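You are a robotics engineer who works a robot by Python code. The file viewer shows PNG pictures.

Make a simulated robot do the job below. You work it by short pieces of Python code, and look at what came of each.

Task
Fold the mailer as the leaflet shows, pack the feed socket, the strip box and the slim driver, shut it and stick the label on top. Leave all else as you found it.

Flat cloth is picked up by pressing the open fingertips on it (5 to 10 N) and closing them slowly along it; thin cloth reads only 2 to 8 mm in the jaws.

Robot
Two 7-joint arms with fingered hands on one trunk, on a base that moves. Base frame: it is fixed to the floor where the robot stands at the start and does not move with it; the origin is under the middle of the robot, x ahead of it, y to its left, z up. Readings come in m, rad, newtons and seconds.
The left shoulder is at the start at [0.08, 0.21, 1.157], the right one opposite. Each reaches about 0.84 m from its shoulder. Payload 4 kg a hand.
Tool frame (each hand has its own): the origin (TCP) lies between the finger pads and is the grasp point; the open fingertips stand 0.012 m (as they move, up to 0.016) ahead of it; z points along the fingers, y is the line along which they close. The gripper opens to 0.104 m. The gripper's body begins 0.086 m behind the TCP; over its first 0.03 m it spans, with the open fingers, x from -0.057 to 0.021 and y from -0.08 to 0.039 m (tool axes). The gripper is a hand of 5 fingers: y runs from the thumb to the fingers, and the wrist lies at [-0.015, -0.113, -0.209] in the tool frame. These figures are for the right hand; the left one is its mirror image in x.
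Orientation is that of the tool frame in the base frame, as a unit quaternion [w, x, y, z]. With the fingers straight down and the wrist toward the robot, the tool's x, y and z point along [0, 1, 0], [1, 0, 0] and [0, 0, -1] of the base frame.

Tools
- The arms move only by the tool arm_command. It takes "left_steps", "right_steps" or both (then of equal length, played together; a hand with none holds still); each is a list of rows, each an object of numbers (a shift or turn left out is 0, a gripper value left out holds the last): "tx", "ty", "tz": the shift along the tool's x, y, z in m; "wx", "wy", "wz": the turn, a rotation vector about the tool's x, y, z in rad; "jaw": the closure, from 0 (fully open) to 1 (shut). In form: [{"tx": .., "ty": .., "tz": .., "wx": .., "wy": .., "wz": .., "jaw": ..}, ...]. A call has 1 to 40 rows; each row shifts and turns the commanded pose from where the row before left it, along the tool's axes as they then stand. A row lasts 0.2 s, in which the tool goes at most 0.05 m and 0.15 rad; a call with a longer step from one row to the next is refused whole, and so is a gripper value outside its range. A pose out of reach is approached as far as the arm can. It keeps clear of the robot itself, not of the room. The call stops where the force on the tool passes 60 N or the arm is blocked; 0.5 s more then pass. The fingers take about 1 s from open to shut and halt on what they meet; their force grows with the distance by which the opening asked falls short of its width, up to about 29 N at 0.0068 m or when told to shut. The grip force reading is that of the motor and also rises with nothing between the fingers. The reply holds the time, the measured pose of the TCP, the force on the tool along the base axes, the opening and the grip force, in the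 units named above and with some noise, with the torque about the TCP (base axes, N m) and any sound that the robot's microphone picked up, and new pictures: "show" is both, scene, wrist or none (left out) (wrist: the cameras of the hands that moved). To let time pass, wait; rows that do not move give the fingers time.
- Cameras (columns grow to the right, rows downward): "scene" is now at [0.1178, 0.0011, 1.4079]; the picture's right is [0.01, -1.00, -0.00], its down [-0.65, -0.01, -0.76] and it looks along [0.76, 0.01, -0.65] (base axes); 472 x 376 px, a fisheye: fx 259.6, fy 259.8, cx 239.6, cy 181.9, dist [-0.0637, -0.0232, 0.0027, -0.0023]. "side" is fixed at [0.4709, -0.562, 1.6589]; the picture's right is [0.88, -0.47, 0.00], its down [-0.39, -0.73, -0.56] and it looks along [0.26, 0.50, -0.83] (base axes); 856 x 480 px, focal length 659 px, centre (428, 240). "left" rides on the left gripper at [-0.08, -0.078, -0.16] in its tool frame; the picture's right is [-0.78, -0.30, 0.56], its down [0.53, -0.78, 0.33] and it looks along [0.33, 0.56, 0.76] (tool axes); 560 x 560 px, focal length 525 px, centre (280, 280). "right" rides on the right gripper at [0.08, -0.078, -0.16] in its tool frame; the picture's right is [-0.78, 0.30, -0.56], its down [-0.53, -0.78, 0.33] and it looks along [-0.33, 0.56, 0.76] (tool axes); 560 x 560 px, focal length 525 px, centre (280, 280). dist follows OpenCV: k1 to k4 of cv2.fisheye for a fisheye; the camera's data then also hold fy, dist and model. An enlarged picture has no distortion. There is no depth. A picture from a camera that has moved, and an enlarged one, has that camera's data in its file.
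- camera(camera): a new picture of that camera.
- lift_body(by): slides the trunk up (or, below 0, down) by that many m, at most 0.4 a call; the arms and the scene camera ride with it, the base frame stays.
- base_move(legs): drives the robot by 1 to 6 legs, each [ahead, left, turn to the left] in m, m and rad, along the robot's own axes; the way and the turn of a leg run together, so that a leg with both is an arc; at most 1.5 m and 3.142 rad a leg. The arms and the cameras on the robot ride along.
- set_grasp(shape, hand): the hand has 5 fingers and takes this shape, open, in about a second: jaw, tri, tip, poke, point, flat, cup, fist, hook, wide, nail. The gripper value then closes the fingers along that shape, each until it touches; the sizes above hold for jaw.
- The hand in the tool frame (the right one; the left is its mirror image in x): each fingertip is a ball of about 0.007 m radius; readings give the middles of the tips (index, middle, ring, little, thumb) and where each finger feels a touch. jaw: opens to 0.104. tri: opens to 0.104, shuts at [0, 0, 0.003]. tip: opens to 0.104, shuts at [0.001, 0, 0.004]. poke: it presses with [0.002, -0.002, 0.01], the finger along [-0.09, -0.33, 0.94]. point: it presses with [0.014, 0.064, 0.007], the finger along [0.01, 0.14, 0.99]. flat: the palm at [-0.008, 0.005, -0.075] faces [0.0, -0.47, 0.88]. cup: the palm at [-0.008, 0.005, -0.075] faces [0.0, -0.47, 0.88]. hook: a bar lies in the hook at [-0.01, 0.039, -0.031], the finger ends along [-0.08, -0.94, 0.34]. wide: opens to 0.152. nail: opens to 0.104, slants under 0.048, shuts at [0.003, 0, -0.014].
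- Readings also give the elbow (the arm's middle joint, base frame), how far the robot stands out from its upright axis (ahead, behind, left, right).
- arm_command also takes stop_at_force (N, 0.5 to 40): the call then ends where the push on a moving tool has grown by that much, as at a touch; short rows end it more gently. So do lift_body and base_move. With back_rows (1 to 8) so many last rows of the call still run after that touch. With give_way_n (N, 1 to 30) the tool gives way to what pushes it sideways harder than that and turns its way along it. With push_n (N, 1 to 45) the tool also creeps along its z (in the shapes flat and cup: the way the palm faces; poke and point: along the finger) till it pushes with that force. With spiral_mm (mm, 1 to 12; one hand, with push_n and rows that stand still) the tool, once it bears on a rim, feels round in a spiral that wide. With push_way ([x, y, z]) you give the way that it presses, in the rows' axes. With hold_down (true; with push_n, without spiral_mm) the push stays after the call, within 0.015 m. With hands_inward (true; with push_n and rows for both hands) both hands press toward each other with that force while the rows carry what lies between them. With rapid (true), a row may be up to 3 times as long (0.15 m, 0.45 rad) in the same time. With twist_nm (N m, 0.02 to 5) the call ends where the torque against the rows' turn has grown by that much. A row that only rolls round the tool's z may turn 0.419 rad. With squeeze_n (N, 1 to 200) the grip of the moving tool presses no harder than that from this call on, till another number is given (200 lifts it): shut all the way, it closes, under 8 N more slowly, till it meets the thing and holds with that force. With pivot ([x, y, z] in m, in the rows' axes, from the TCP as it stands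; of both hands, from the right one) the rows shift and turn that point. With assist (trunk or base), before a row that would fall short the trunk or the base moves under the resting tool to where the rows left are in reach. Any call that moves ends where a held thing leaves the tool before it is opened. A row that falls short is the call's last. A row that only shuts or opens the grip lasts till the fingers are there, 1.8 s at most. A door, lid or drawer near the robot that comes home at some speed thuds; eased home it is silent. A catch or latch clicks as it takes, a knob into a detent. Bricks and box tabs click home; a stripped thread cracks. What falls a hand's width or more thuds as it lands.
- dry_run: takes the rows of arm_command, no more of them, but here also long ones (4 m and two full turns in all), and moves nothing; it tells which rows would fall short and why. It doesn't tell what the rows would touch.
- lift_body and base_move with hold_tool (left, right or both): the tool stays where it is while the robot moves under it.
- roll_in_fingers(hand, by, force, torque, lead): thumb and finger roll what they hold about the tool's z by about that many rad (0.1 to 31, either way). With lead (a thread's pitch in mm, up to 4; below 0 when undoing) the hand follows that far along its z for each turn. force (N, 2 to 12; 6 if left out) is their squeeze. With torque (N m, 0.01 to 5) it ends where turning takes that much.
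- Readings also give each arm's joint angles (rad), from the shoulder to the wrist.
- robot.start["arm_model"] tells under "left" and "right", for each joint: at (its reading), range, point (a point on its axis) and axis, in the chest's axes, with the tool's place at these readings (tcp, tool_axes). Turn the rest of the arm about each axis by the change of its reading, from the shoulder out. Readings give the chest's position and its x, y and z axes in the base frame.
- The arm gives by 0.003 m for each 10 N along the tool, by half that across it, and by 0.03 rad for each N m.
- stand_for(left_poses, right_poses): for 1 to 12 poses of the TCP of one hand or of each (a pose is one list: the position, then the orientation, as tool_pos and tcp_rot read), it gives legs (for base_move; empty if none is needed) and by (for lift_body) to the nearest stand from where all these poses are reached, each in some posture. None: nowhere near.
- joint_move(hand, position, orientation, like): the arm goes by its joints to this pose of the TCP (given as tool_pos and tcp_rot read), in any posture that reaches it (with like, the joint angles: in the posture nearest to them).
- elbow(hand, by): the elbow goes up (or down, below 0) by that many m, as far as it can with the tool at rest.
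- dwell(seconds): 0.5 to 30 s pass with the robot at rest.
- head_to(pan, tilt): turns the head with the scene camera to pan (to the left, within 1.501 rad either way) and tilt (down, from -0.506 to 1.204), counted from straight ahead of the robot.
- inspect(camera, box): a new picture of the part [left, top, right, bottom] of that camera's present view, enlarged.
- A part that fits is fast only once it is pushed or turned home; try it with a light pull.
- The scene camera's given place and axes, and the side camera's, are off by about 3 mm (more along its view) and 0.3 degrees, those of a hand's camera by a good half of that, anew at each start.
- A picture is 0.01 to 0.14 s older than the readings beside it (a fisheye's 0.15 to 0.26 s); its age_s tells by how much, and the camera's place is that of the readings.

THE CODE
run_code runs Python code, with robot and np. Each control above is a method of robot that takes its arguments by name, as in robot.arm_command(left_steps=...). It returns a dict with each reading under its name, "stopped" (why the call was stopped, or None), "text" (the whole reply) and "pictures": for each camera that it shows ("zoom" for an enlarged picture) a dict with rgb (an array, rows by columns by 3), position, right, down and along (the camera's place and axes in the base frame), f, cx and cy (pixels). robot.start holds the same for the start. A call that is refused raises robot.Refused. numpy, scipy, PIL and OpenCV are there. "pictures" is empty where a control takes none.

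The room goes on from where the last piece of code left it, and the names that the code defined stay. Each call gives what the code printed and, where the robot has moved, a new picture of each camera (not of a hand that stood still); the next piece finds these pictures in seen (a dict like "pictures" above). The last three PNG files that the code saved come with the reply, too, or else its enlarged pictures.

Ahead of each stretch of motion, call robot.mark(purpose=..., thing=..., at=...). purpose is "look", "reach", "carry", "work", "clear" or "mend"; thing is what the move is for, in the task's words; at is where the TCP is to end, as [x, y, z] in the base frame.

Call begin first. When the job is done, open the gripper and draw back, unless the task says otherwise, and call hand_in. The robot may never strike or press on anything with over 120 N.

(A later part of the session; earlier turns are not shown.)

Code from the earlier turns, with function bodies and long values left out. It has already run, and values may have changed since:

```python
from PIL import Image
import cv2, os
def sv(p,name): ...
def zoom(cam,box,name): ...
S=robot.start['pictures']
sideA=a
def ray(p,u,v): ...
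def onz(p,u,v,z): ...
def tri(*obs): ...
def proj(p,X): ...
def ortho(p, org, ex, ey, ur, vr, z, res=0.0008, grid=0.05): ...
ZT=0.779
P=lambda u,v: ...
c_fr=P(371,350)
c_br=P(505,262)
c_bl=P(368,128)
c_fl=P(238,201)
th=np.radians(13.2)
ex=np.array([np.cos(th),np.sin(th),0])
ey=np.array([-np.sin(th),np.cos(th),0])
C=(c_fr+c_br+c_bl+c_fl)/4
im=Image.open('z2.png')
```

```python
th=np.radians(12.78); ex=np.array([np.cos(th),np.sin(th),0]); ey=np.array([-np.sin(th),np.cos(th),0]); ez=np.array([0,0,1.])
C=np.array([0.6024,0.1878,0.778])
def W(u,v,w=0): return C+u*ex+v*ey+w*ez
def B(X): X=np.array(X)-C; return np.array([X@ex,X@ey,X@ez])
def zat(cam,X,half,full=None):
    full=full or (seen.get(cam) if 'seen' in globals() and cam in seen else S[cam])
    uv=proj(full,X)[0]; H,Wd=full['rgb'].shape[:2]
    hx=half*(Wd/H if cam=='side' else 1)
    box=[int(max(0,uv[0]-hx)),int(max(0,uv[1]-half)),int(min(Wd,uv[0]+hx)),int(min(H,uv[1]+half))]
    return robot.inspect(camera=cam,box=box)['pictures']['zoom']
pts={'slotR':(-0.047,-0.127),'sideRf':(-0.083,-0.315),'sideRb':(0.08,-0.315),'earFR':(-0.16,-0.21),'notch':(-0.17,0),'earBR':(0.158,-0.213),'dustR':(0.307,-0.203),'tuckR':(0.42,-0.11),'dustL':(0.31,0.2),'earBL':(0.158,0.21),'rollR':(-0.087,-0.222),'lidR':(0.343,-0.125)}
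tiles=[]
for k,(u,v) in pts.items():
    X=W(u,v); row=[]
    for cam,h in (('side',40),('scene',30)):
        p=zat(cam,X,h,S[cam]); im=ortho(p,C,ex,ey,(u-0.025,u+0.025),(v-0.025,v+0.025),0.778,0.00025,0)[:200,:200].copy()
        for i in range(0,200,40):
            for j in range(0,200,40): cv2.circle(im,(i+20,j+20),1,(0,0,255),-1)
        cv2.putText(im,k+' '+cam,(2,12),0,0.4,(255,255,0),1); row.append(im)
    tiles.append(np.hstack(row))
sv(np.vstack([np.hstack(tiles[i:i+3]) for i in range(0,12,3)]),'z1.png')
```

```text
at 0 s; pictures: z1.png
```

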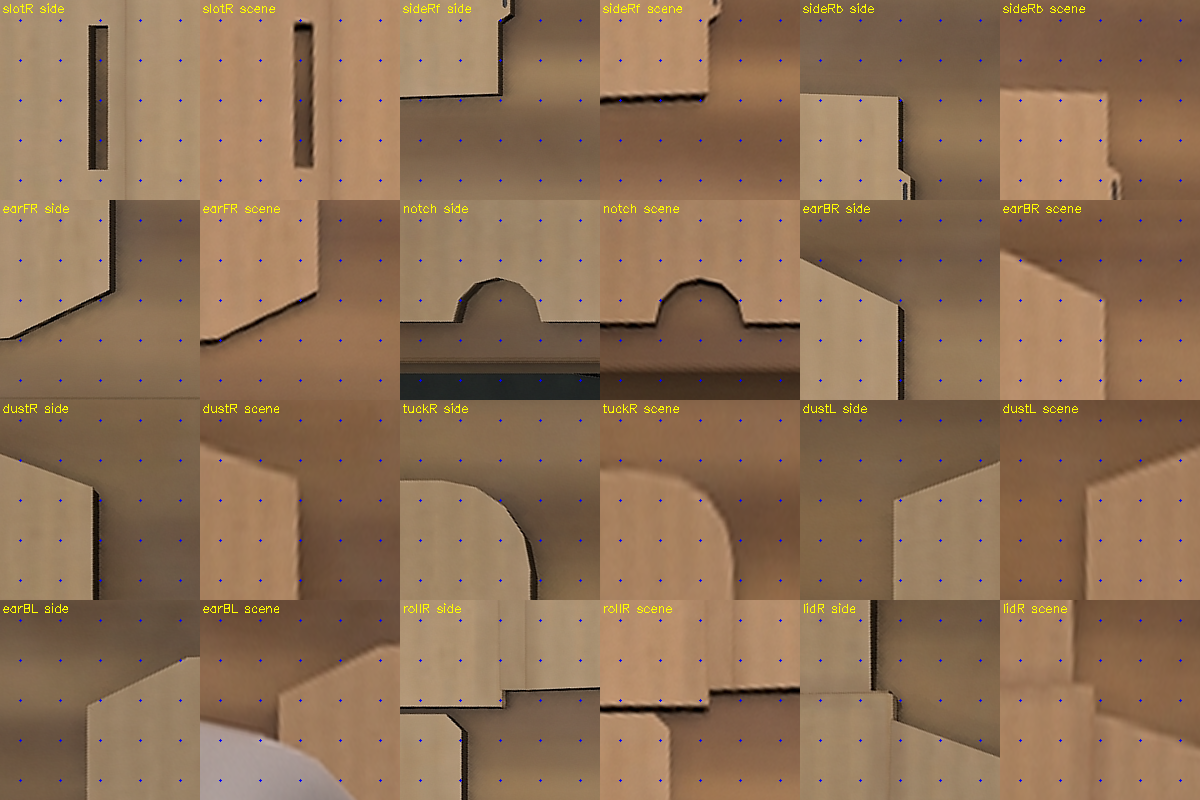

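```python
from scipy.spatial.transform import Rotation as Ro, Slerp
from scipy.optimize import least_squares
AM=robot.start['arm_model']
def q2R(q): return Ro.from_quat([q[1],q[2],q[3],q[0]]).as_matrix()
def R2q(Rm): x,y,z,w=Ro.from_matrix(Rm).as_quat(); return [w,x,y,z]
def rot(ax,deg): ax=np.array(ax,float); return Ro.from_rotvec(ax/np.linalg.norm(ax)*np.radians(deg)).as_matrix()
def _rod(a,t):
    K=np.array([[0,-a[2],a[1]],[a[2],0,-a[0]],[-a[1],a[0],0]]); return np.eye(3)+np.sin(t)*K+(1-np.cos(t))*K@K
_AM={h:dict(at=np.array(m['at']),pt=np.array(m['point']),ax=np.array(m['axis'])/np.linalg.norm(m['axis'],axis=1)[:,None],tcp=np.array(m['tcp']),R=Ro.from_matrix(np.array(m['tool_axes']).T).as_matrix(),rg=np.array(m['range'])) for h,m in AM.items()}
def fk(h,q,full=False):
    m=_AM[h]; Rm=np.eye(3); t=np.zeros(3); pts=[];axs=[]
    for i in range(7):
        pts.append(Rm@m['pt'][i]+t); axs.append(Rm@m['ax'][i])
        Ri=_rod(m['ax'][i],q[i]-m['at'][i]); t=Rm@(m['pt'][i]-Ri@m['pt'][i])+t; Rm=Rm@Ri
    if full: return Rm@m['tcp']+t,Rm@m['R'],np.array(pts),np.array(axs)
    return Rm@m['tcp']+t,Rm@m['R']
print(fk('left',_AM['left']['at']))
a=zoom('side',[60,50,260,200],'z1.png')
b=zoom('side',[0,280,340,480],'z2.png')
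c=zoom('scene',[100,250,380,376],'z3.png')
```

```text
(array([ 0.4473,  0.1933, -0.2422]), array([[ 0.    ,  1.    ,  0.003 ],
       [ 1.    ,  0.    , -0.0001],
       [-0.0001,  0.003 , -1.    ]]))
at 0 s; pictures: z1.png, z2.png, z3.png
```

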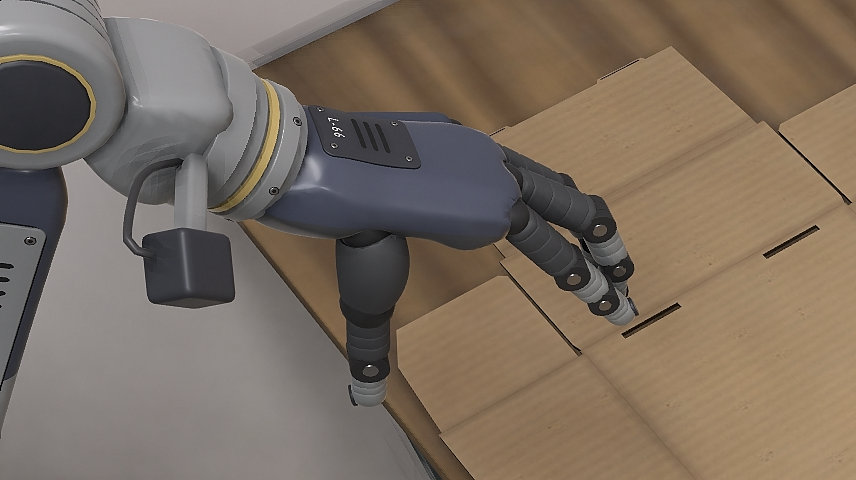

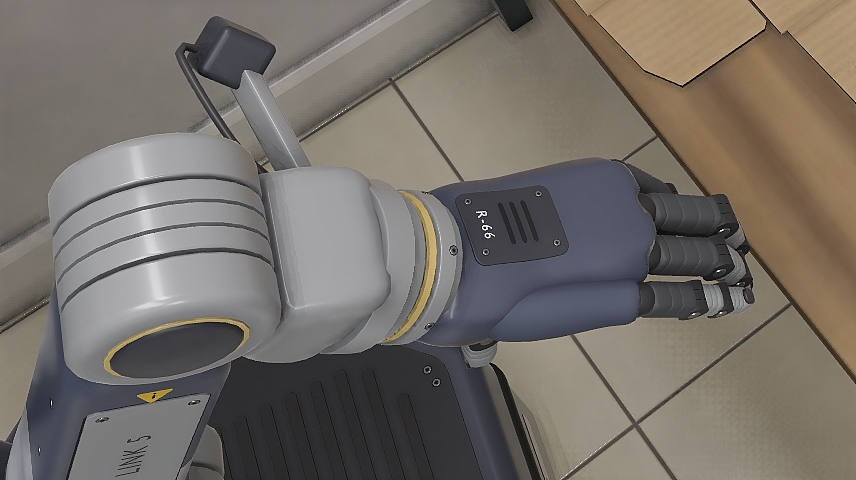

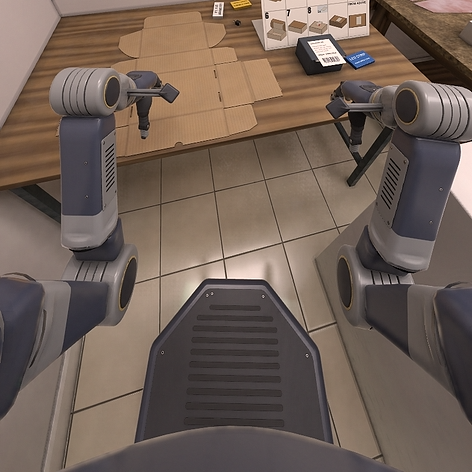

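```python
st=robot.start
pL=np.array(st['left_tool_pos']); RL=q2R(st['left_tcp_rot']); pR=np.array(st['right_tool_pos']); RR=q2R(st['right_tcp_rot'])
def ontool(p,u,v,pos,Rm,x):
    o,d=ray(p,u,v); o=Rm.T@(o-pos); d=Rm.T@d; return o+d*(x-o[0])/d[0]
for n,(u,v,x) in dict(idxMCP=(512,215,-0.012),idxPIP=(572,280,-0.018),idxDIP=(606,306,-0.015),idxtip=(622,313,-0.006),thIP=(370,371,-0.01),thtip=(368,393,0),thMCP=(368,315,0),thbase=(372,245,0),ring=(262,150,0.015),j6=(35,110,-0.04),cam=(190,268,-0.08)).items():
    print(n,ontool(a,u,v,pL,RL,x))
print('right, midplane')
for n,(u,v,x) in dict(idxMCP=(648,215,0.012),midMCP=(650,255,-0.010),ringMCP=(643,298,-0.03),midPIP=(722,252,-0.011)).items():
    print(n,ontool(b,u,v,pR,RR,x))
print(S['left']['position'], RL.T@(S['left']['position']-pL))
a2=zoom('scene',[125,200,195,285],'z1.png')
b2=zoom('scene',[315,210,390,295],'z2.png')
c2=zoom('right',[250,180,450,380],'z3.png')
for n in ['z1.png','z2.png']:
    im=Image.open(n); im.resize((im.width*2,im.height*2),Image.LANCZOS).save(n)
```

```text
idxMCP [-0.012   0.0301 -0.0773]
idxPIP [-0.018   0.0432 -0.0352]
idxDIP [-0.015   0.0531 -0.0098]
idxtip [-0.006   0.0592  0.007 ]
thIP [-0.01   -0.0536 -0.0164]
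thtip [ 0.     -0.0601  0.006 ]
thMCP [ 0.     -0.0439 -0.039 ]
thbase [ 0.     -0.0288 -0.0761]
ring [ 0.015  -0.0515 -0.1292]
j6 [-0.04   -0.1082 -0.22  ]
cam [-0.08   -0.0852 -0.1647]
right, midplane
idxMCP [ 0.012   0.0335 -0.0259]
midMCP [-0.01    0.0275 -0.0317]
ringMCP [-0.03    0.0177 -0.0363]
midPIP [-0.011   0.0578 -0.002 ]
[0.3728 0.1136 1.0722] [-0.08   -0.0775 -0.1589]
at 0 s; pictures: z3.png, z1.png, z2.png
```

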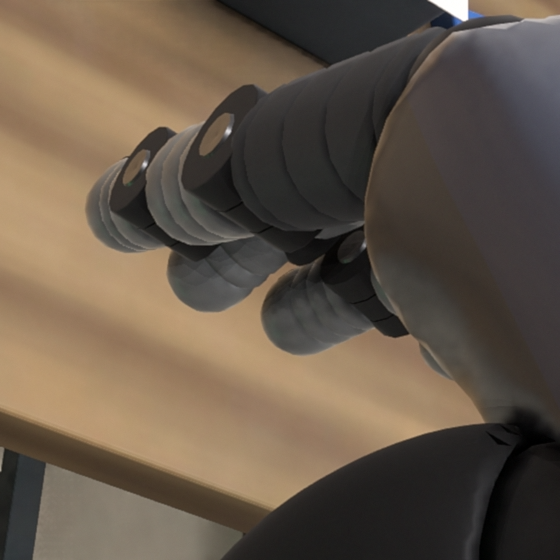

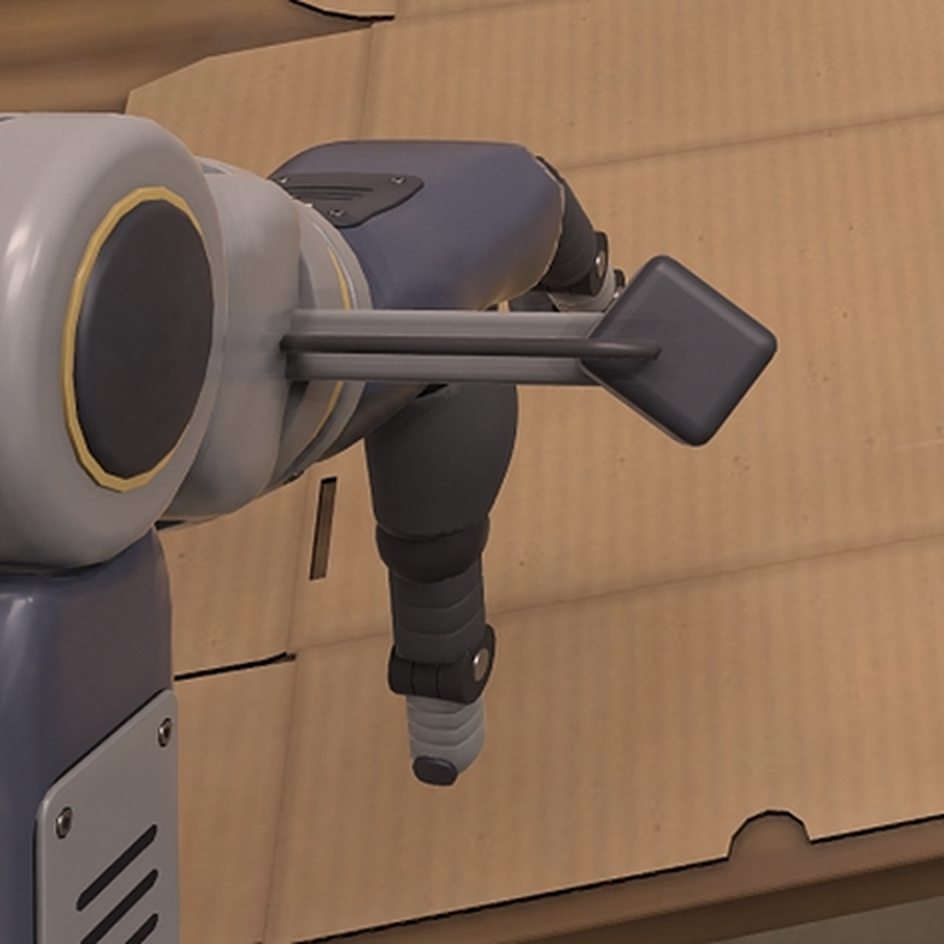

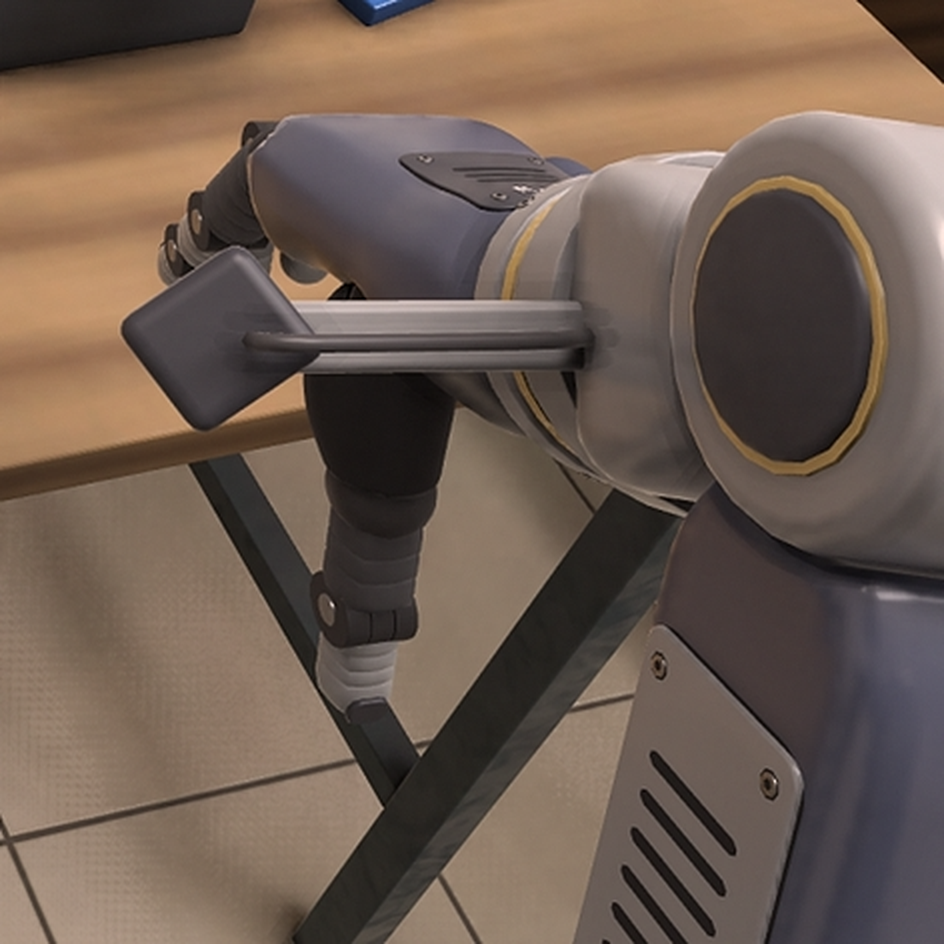

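```python
ST=dict(robot.start)
LOG=[]
def upd(r):
    ST.update({k:v for k,v in r.items() if k not in('pictures',)}); LOG.append(r.get('text')); return r
BX=np.stack([ex,ey,ez],1)   # box axes in base frame
R0=np.array([[0,1,0],[1,0,0],[0,0,-1.]])
def ori(yaw=0,pitch=0,roll=0):
    """in box axes; pitch>0 tips tool z forward (towards tool y); roll>0 about heading axis"""
    return rot([0,0,1],yaw)@rot([1,0,0],roll)@rot([0,1,0],-pitch)@R0
def cur(h):
    return B(ST[h+'_tool_pos']), BX.T@q2R(ST[h+'_tcp_rot'])
def chest():
    return np.array(ST['chest position']), np.array(ST['chest axes']).T
def ik(h,p,Rm,q0=None,ch=None,wq=0.02):
    cp,cR=ch or chest(); pt=cR.T@(W(*p)-cp); Rt=cR.T@BX@Rm
    m=_AM[h]; q0=np.array(ST[h+'_joint angles'] if q0 is None else q0); lo=m['rg'][:,0]+0.03; hi=m['rg'][:,1]-0.03; q0=np.clip(q0,lo+1e-4,hi-1e-4)
    def f(q):
        a,b=fk(h,q); return np.r_[(a-pt)*10,Ro.from_matrix(b@Rt.T).as_rotvec()*2,wq*(q-q0)]
    s=least_squares(f,q0,bounds=(lo,hi),max_nfev=60); e=f(s.x)
    a,b,pts,axs=fk(h,s.x,True)
    return s.x,np.linalg.norm(e[:3])/10,np.linalg.norm(e[3:6])/2,B(cp+cR@pts[3])
for d in (0.44,0.48,0.52):
  for dz in (0,0.08):
    ch=(W(-d,0,0)*[1,1,0]+[0.007,0,1.157+dz],BX)
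    print('d',d,'dz',dz)
    for n,h,p,Rm in [('front','left',(-0.16,0.06,0.02),ori(-15,20)),('dust','left',(0.22,0.16,0.02),ori(-55,25)),('sideL','left',(0,0.30,0.02),ori(-90,20)),('sideL2','left',(0,0.30,0.02),ori(-50,20)),('pinchL','left',(0,0.13,0.04),ori(-90,0)),('hold','right',(0.0,-0.02,0.01),ori(45,0))]:
        q,ep,er,el=ik(h,p,Rm,ch=ch); print('  ',n,q.round(2),round(ep,4),round(er,3),el.round(2))
```

```text
d 0.44 dz 0
   front [-0.02 -0.94 -0.45  2.25 -0.61 -0.4   0.28] 0.0001 0.001 [-0.61  0.22  0.22]
   dust [ 0.09  0.78  0.37  0.79  0.82 -1.32 -1.47] 0.0001 0.0 [-0.16  0.22  0.15]
   sideL [ 0.93  0.69 -0.58  1.04  1.33 -1.98 -1.76] 0.0001 0.001 [-0.26  0.36  0.14]
   sideL2 [ 0.42  0.29  0.41  1.55  0.91 -1.83 -1.45] 0.0 0.0 [-0.29  0.23  0.09]
   pinchL [ 0.11  0.44 -0.03  1.58  0.72 -1.98 -1.35] 0.0 0.0 [-0.25  0.22  0.1 ]
   hold [-0.25  0.19 -0.1   1.8   0.28 -1.39 -0.4 ] 0.0 0.0 [-0.32 -0.2   0.08]
d 0.44 dz 0.08
   front [ 0.13 -0.9  -0.37  1.98 -0.26 -0.14 -0.06] 0.0 0.0 [-0.6   0.18  0.29]
   dust [ 0.12  0.82  0.47  0.46  0.8  -1.18 -1.75] 0.0001 0.001 [-0.15  0.22  0.24]
   sideL [ 0.65  0.62 -0.05  0.8   0.87 -1.98 -2.07] 0.0 0.001 [-0.23  0.31  0.2 ]
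   sideL2 [ 0.42  0.24  0.42  1.34  0.89 -1.67 -1.66] 0.0 0.0 [-0.3   0.22  0.16]
   pinchL [ 0.09  0.34  0.01  1.43  0.66 -1.79 -1.53] 0.0 0.0 [-0.27  0.22  0.17]
   hold [-0.24  0.09 -0.1   1.61  0.3  -1.12 -0.48] 0.0 0.0 [-0.35 -0.21  0.16]
d 0.48 dz 0
   front [-0.21 -0.69 -0.36  2.22 -0.56 -0.61  0.4 ] 0.0001 0.0 [-0.6   0.26  0.16]
   dust [ 0.11  0.96  0.44  0.48  0.75 -1.23 -1.58] 0.0001 0.001 [-0.16  0.23  0.19]
   sideL [ 0.73  0.78 -0.35  0.85  1.19 -1.98 -1.83] 0.0001 0.001 [-0.25  0.35  0.15]
   sideL2 [ 0.4   0.38  0.38  1.43  0.87 -1.76 -1.44] 0.0 0.0 [-0.3   0.24  0.09]
   pinchL [ 0.08  0.56  0.01  1.41  0.69 -1.94 -1.39] 0.0 0.0 [-0.25  0.22  0.11]
   hold [-0.25  0.3  -0.06  1.65  0.3  -1.37 -0.44] 0.0 0.0 [-0.33 -0.2   0.09]
d 0.48 dz 0.08
   front [ 0.08 -0.73 -0.38  1.95 -0.34 -0.28  0.09] 0.0 0.0 [-0.61  0.2   0.25]
   dust [ 0.19  1.03  0.62  0.06  0.66 -1.02 -1.88] 0.0051 0.026 [-0.15  0.25  0.29]
   sideL [ 0.5   0.78  0.25  0.56  0.62 -1.93 -2.16] 0.0001 0.001 [-0.22  0.3   0.23]
   sideL2 [ 0.4   0.34  0.4   1.21  0.86 -1.61 -1.65] 0.0 0.0 [-0.32  0.23  0.17]
   pinchL [ 0.08  0.47  0.01  1.25  0.65 -1.75 -1.55] 0.0 0.0 [-0.28  0.22  0.18]
   hold [-0.24  0.22 -0.07  1.48  0.32 -1.12 -0.52] 0.0 0.0 [-0.35 -0.2   0.16]
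d 0.52 dz 0
   front [-0.22 -0.52 -0.29  2.17 -0.4  -0.7   0.31] 0.0 0.0 [-0.59  0.25  0.13]
   dust [ 0.18  1.17  0.58  0.06  0.62 -1.05 -1.72] 0.0057 0.03 [-0.17  0.25  0.25]
   sideL [ 0.53  0.91  0.02  0.59  0.88 -1.98 -1.95] 0.0001 0.001 [-0.24  0.32  0.18]
   sideL2 [ 0.38  0.49  0.36  1.29  0.84 -1.7  -1.44] 0.0 0.0 [-0.32  0.25  0.11]
   pinchL [ 0.06  0.68  0.03  1.21  0.66 -1.88 -1.44] 0.0 0.0 [-0.26  0.22  0.13]
   hold [-0.24  0.42 -0.03  1.5   0.32 -1.35 -0.49] 0.0 0.0 [-0.33 -0.19  0.1 ]
d 0.52 dz 0.08
   front [-0.03 -0.56 -0.34  1.91 -0.37 -0.4   0.23] 0.0 0.0 [-0.61  0.22  0.21]
   dust [ 0.16  1.05  0.62  0.06  0.67 -0.91 -1.87] 0.0232 0.109 [-0.18  0.24  0.3 ]
   sideL [ 0.51  1.    0.36  0.16  0.47 -1.76 -2.24] 0.0003 0.002 [-0.22  0.32  0.28]
   sideL2 [ 0.39  0.45  0.38  1.07  0.83 -1.55 -1.65] 0.0 0.0 [-0.33  0.24  0.18]
   pinchL [ 0.06  0.61  0.04  1.06  0.63 -1.7  -1.59] 0.0 0.0 [-0.28  0.22  0.2 ]
   hold [-0.24  0.34 -0.04  1.32  0.35 -1.11 -0.57] 0.0 0.0 [-0.35 -0.19  0.17]
at 0 s; pictures: none, as the robot has not moved
```

```python
def drive_to(xy,hd,**k):
    x,y,a=ST['robot x, y, heading']; dx=np.array(xy[:2])-[x,y]; c,s=np.cos(a),np.sin(a); dl=np.array([c*dx[0]+s*dx[1],-s*dx[0]+c*dx[1]]); t=hd-a
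    V=np.eye(2) if abs(t)<1e-6 else np.array([[np.sin(t),-(1-np.cos(t))],[1-np.cos(t),np.sin(t)]])/t
    al=np.linalg.solve(V,dl); return upd(robot.base_move(legs=[[float(al[0]),float(al[1]),float(t)]],**k))
robot.mark(purpose='reach',thing='mailer',at=W(0,0,0.13).tolist())
r=drive_to(W(-0.45,0),th)
print(r['text'])
print(cur('left'),cur('right'))
```

```text
clock: 2.2
left_tool_pos: [0.5654, 0.3731, 0.9137]
left_tcp_rot: [-0.001, 0.625, 0.781, -0.001]
left_wrist_force: [-0.4, 0.6, -0.1]
left_wrist_torque: [0.08, 0.03, 0.0]
left_gripper_width: 0.1038
left_gripper_force: 0.1
left_shape: jaw
left_fingertips: [[-0.0062, 0.0577, 0.0024], [0.0119, 0.0594, 0.0047], [0.0276, 0.0605, -0.0001], [0.0436, 0.0575, -0.0187], [0.0001, -0.0588, 0.0021]]
left_joint angles: [-0.017, 0.379, 0.012, 2.122, -0.007, -1.854, 0.0]
left_elbow: [0.2911, 0.328, 0.8684]
right_tool_pos: [0.623, -0.0421, 0.9279]
right_tcp_rot: [-0.001, 0.625, 0.78, -0.001]
right_wrist_force: [0.2, 0.7, 0.1]
right_wrist_torque: [0.05, 0.02, -0.01]
right_gripper_width: 0.1037
right_gripper_force: 0.1
right_shape: jaw
right_fingertips: [[0.006, 0.0578, 0.0029], [-0.0112, 0.0592, 0.0038], [-0.0276, 0.0591, 0.0006], [-0.0422, 0.0574, -0.0192], [0.0001, -0.0591, 0.0014]]
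right_joint angles: [0.014, 0.372, 0.136, 2.243, 0.049, -1.972, -0.122]
right_elbow: [0.3796, -0.0783, 0.8711]
trunk travel left (down, up): [-0.532, 0.308]
robot x, y, heading: [0.1658, 0.0903, 0.219]
stands out: [0.527, 0.27, 0.276, 0.288]
chest position: [0.1694, 0.0873, 1.1571]
chest axes: [[0.9758, 0.2185, -0.0018], [-0.2185, 0.9758, 0.0001], [0.0018, 0.0003, 1.0]]
head pan, tilt: [0.014, 0.7]
(array([0.0049, 0.1889, 0.1357]), array([[ 0.0021,  1.    , -0.0028],
       [ 1.    , -0.0021,  0.0003],
       [ 0.0003, -0.0028, -1.    ]])) (array([-0.0308, -0.2288,  0.1499]), array([[ 0.0033,  1.    , -0.0028],
       [ 1.    , -0.0033,  0.0003],
       [ 0.0003, -0.0028, -1.    ]]))
at 2 s; pictures: scene, right, left, side
```

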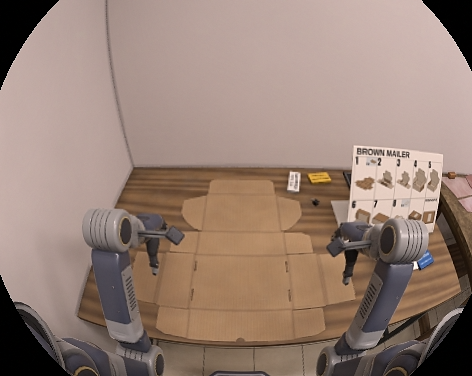

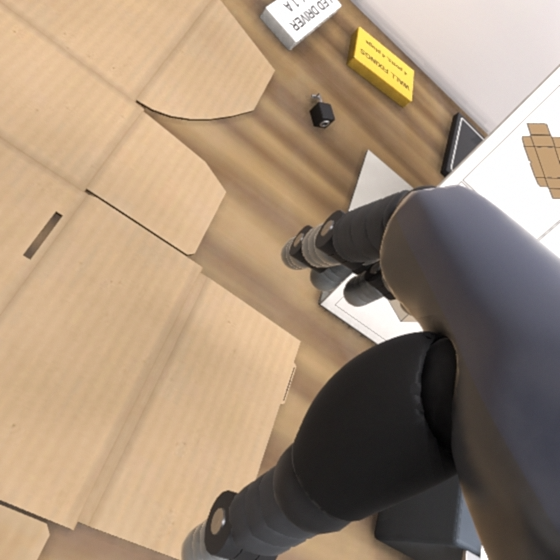

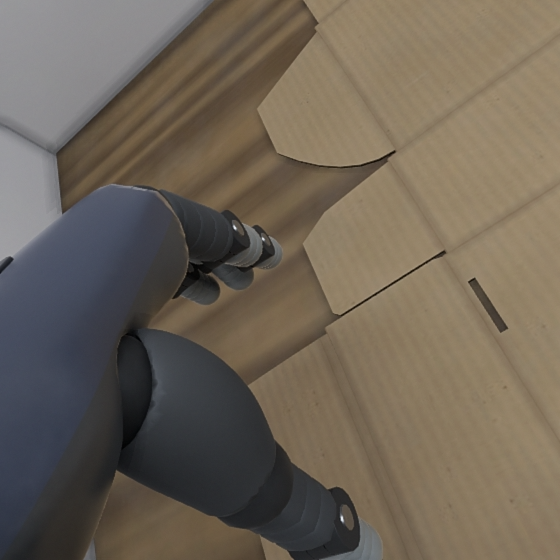

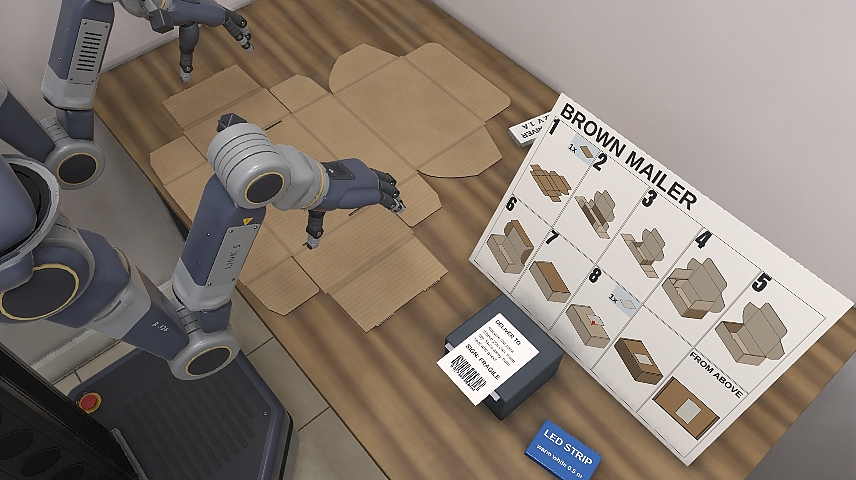

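```python
HU,HV,HH=0.0865,0.134,0.088
BOX=dict(u=0.,v=0.,yaw=0.,front=0,back=0,lid=0,tuck=0,dustL=0,dustR=0,eFL=0,eFR=0,eBL=0,eBR=0,sL=0,sR=0,r1L=0,r1R=0,r2L=0,r2R=0)
def hinge(pt,ax,deg):
    T=np.eye(4); Rm=_rod(np.array(ax,float),np.radians(deg)); T[:3,:3]=Rm; T[:3,3]=np.array(pt,float)-Rm@np.array(pt,float); return T
def frames(b):
    T={}; T0=hinge([0,0,0],[0,0,1],b['yaw']); T0[:2,3]=[b['u'],b['v']]; T0[2,3]=b.get('w',0); T['base']=T0
    T['front']=T0@hinge([-HU,0,0],[0,1,0],b['front']); T['back']=T0@hinge([HU,0,0],[0,-1,0],b['back'])
    T['lid']=T['back']@hinge([0.1735,0,0],[0,-1,0],b['lid']); T['tuck']=T['lid']@hinge([0.343,0,0],[0,-1,0],b['tuck'])
    for s,n in ((1,'L'),(-1,'R')):
        T['eF'+n]=T['front']@hinge([0,s*0.131,0],[s,0,0],b['eF'+n]); T['eB'+n]=T['back']@hinge([0,s*0.131,0],[s,0,0],b['eB'+n])
        T['dust'+n]=T['lid']@hinge([0,s*0.1225,0],[s,0,0],b['dust'+n])
        T['s'+n]=T0@hinge([0,s*HV,0],[s,0,0],b['s'+n]); T['r1'+n]=T['s'+n]@hinge([0,s*0.222,0],[s,0,0],b['r1'+n]); T['r2'+n]=T['r1'+n]@hinge([0,s*0.229,0],[s,0,0],b['r2'+n])
    return T
POLY={'base':[(-HU,-HV),(HU,-HV),(HU,HV),(-HU,HV)],'front':[(-HU,-.131),(-HU,.131),(-.1745,.131),(-.1745,-.131)],'back':[(HU,-.131),(HU,.131),(.1735,.131),(.1735,-.131)],
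'lid':[(.1735,-.1225),(.1735,.1225),(.343,.1225),(.343,-.1225)],'tuck':[(.343,-.118),(.343,.118),(.405,.118),(.418,.113),(.424,.1),(.424,-.1),(.418,-.113),(.405,-.118)]}
for s,n in ((1,'L'),(-1,'R')):
    POLY['eF'+n]=[(-.0895,s*.131),(-.0895,s*.209),(-.094,s*.213),(-.157,s*.213),(-.169,s*.189),(-.172,s*.131)]
    POLY['eB'+n]=[(.0895,s*.131),(.0895,s*.209),(.094,s*.213),(.157,s*.213),(.169,s*.189),(.172,s*.131)]
    POLY['dust'+n]=[(.177,s*.1225),(.179,s*.136),(.187,s*.152),(.205,s*.172),(.248,s*.2015),(.309,s*.2015),(.337,s*.1225)]
    POLY['s'+n]=[(-.0875,s*HV),(.0875,s*HV),(.0875,s*.222),(-.0875,s*.222)]
    POLY['r1'+n]=[(-.084,s*.222),(.084,s*.222),(.084,s*.229),(-.084,s*.229)]
    POLY['r2'+n]=[(-.084,s*.229),(.084,s*.229),(.081,s*.315),(-.081,s*.315)]
def polys(b):
    T=frames(b); return {k:(np.c_[np.array(P_),np.zeros(len(P_)),np.ones(len(P_))]@T[k].T)[:,:3] for k,P_ in POLY.items()}
def bp(b,k,u,v,w=0): return (frames(b)[k]@np.array([u,v,w,1.]))[:3]
def overlay(p,b,sc=1,extra=None,col=(0,255,0)):
    im=cv2.resize(p['rgb'],None,fx=sc,fy=sc,interpolation=cv2.INTER_CUBIC) if sc!=1 else p['rgb'].copy()
    if b:
      for k,P_ in polys(b).items():
        Q=np.vstack([np.linspace(P_[i],P_[(i+1)%len(P_)],6) for i in range(len(P_))]); X=C+Q@BX.T
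        ok=((X-p['position'])@p['along'])>0.03
        uv=(proj(p,X)*sc-0.5)*16
        for i in range(len(uv)-1):
            if ok[i] and ok[i+1] and np.abs(uv[i:i+2]).max()<1e6: cv2.line(im,tuple(int(x) for x in uv[i]),tuple(int(x) for x in uv[i+1]),col,1,cv2.LINE_AA,4)
    for e in (extra if extra is not None else []):
        uv=proj(p,W(*e[:3]))[0]*sc; rr=(e[3] if len(e)>3 else 0.001)*p['f']*sc/max(0.02,(W(*e[:3])-p['position'])@p['along'])
        cv2.circle(im,(int(uv[0]),int(uv[1])),max(1,int(rr)),(255,0,0),1,cv2.LINE_AA)
    return im
sv(np.hstack([overlay(seen['left'],BOX,1.5),overlay(seen['right'],BOX,1.5)]),'z1.png')
p=zoom('scene',[140,170,340,370],'z2.png'); sv(overlay(p,BOX,2),'z2.png')
p=zoom('right',[250,0,500,250],'z3.png')
```

```text
at 2 s; pictures: z1.png, z2.png, z3.png
```

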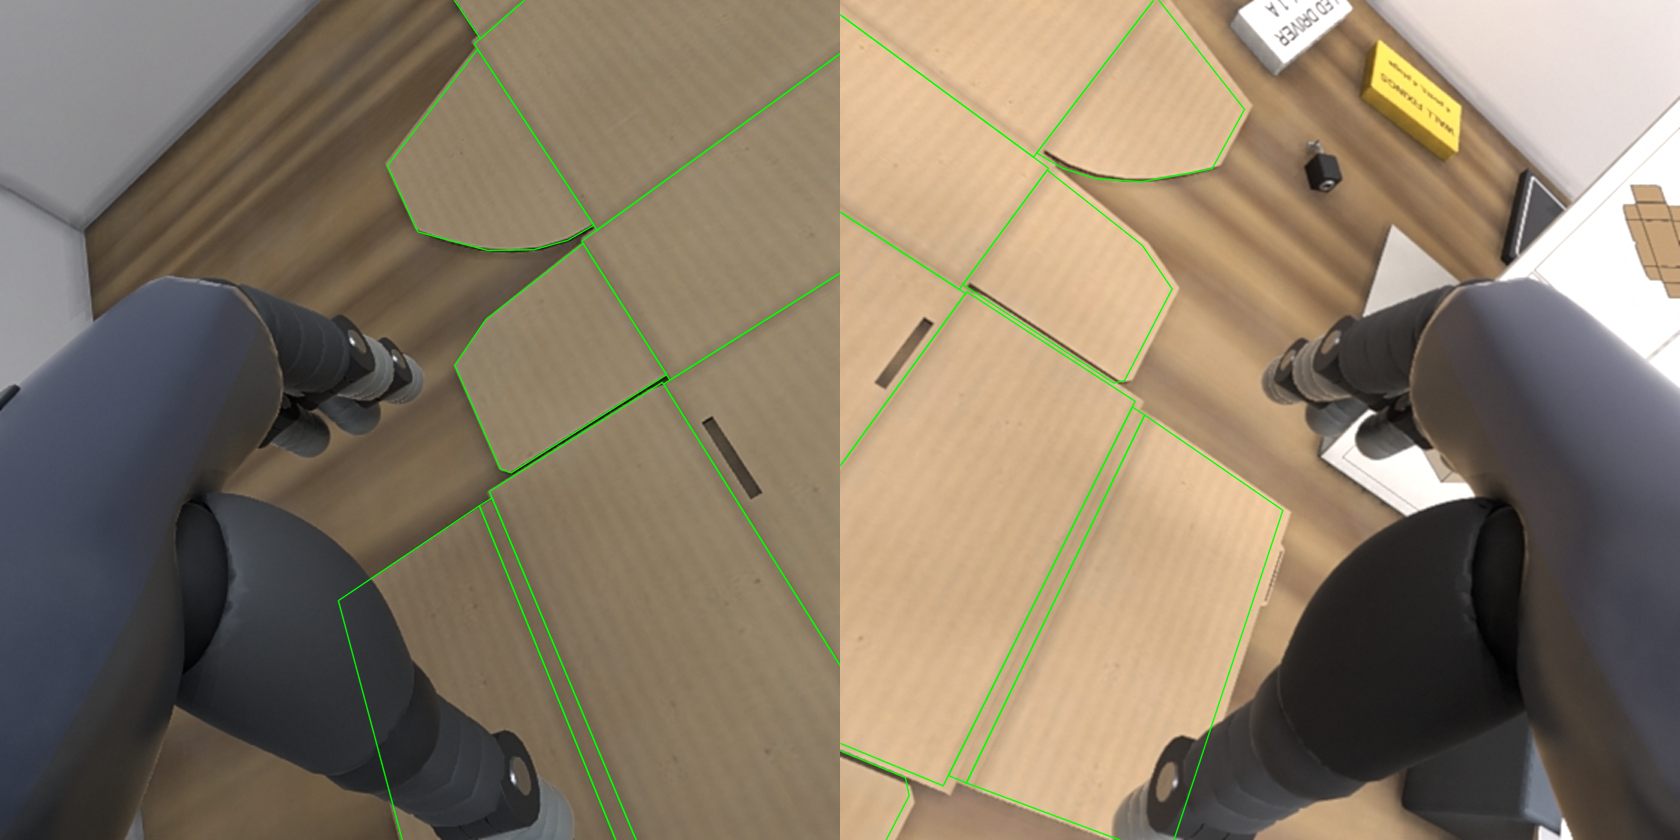

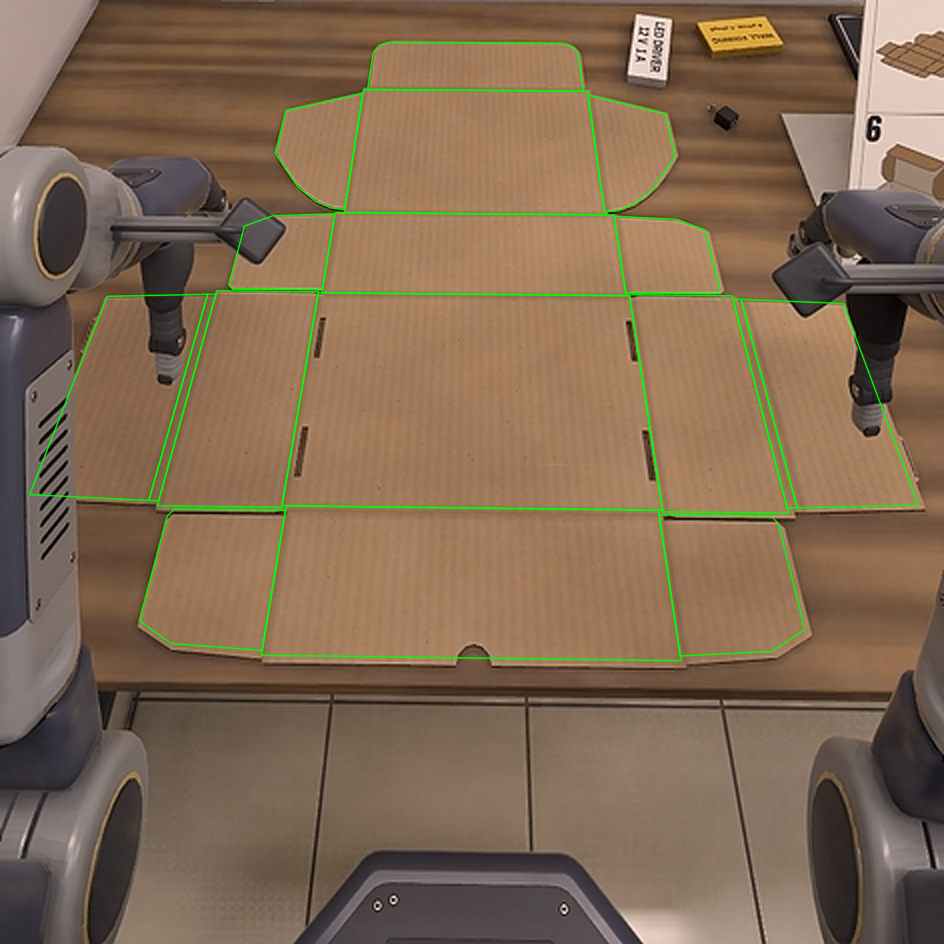

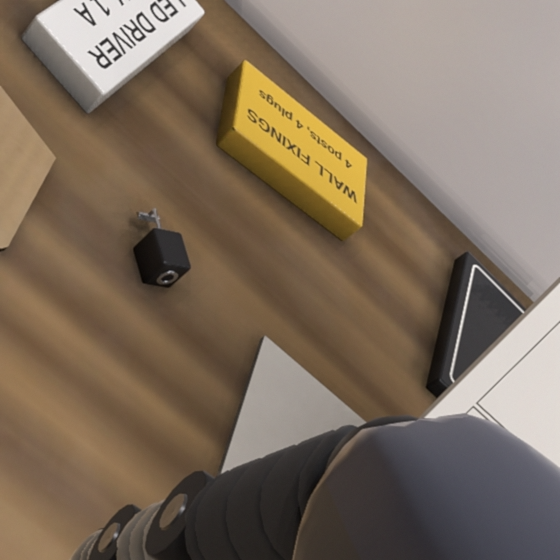

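```python
robot.mark(purpose='reach',thing='mailer',at=W(0.01,-0.03,0.01).tolist())
r=upd(robot.set_grasp(shape='poke',hand='right')); print(r['right_fingertips'],r['right_gripper_width'])
r=upd(robot.set_grasp(shape='nail',hand='left')); print(r['left_fingertips'],r['left_gripper_width'])
print(r['text'])
a=zoom('side',[290,140,430,260],'z1.png')
b=zoom('side',[150,0,290,100],'z2.png')
c=zoom('scene',[320,210,390,280],'z3.png')
```

```text
[[0.0028, 0.0063, 0.0046], [-0.0091, -0.0033, -0.0453], [-0.0253, -0.0076, -0.0522], [-0.0382, -0.01, -0.0554], [0.0101, 0.0007, -0.0379]] 0.0
[[0.0004, 0.0575, 0.0029], [0.0095, -0.0043, -0.042], [0.0245, -0.0079, -0.0503], [0.0353, -0.009, -0.0558], [0.0001, -0.0588, 0.0021]] 0.1035
clock: 4.7
left_tool_pos: [0.5656, 0.3732, 0.9135]
left_tcp_rot: [-0.001, 0.625, 0.781, -0.001]
left_wrist_force: [0.5, -0.1, 0.0]
left_wrist_torque: [-0.02, -0.03, 0.0]
left_gripper_width: 0.1035
left_gripper_force: 0.0
left_shape: nail
left_fingertips: [[0.0004, 0.0575, 0.0029], [0.0095, -0.0043, -0.042], [0.0245, -0.0079, -0.0503], [0.0353, -0.009, -0.0558], [0.0001, -0.0588, 0.0021]]
left_joint angles: [-0.017, 0.377, 0.01, 2.122, -0.007, -1.854, 0.0]
left_elbow: [0.2911, 0.328, 0.8684]
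right_tool_pos: [0.6231, -0.0421, 0.9277]
right_tcp_rot: [-0.001, 0.625, 0.78, -0.001]
right_wrist_force: [0.1, 0.0, -0.6]
right_wrist_torque: [-0.02, 0.0, 0.03]
right_gripper_width: 0.0
right_gripper_force: 0.0
right_shape: poke
right_fingertips: [[0.0029, -0.0012, 0.0019], [-0.0088, -0.0043, -0.0464], [-0.0256, -0.0067, -0.0549], [-0.0375, -0.0081, -0.0619], [0.0061, -0.0028, -0.0408]]
right_joint angles: [0.014, 0.37, 0.136, 2.243, 0.049, -1.97, -0.122]
right_elbow: [0.3796, -0.0783, 0.8711]
trunk travel left (down, up): [-0.532, 0.308]
robot x, y, heading: [0.1657, 0.0902, 0.219]
stands out: [0.518, 0.27, 0.276, 0.288]
chest position: [0.1695, 0.0873, 1.1571]
chest axes: [[0.9758, 0.2184, -0.002], [-0.2184, 0.9758, 0.0001], [0.002, 0.0004, 1.0]]
head pan, tilt: [0.014, 0.7]
at 5 s; pictures: scene, right, side, z1.png, z2.png, z3.png
```

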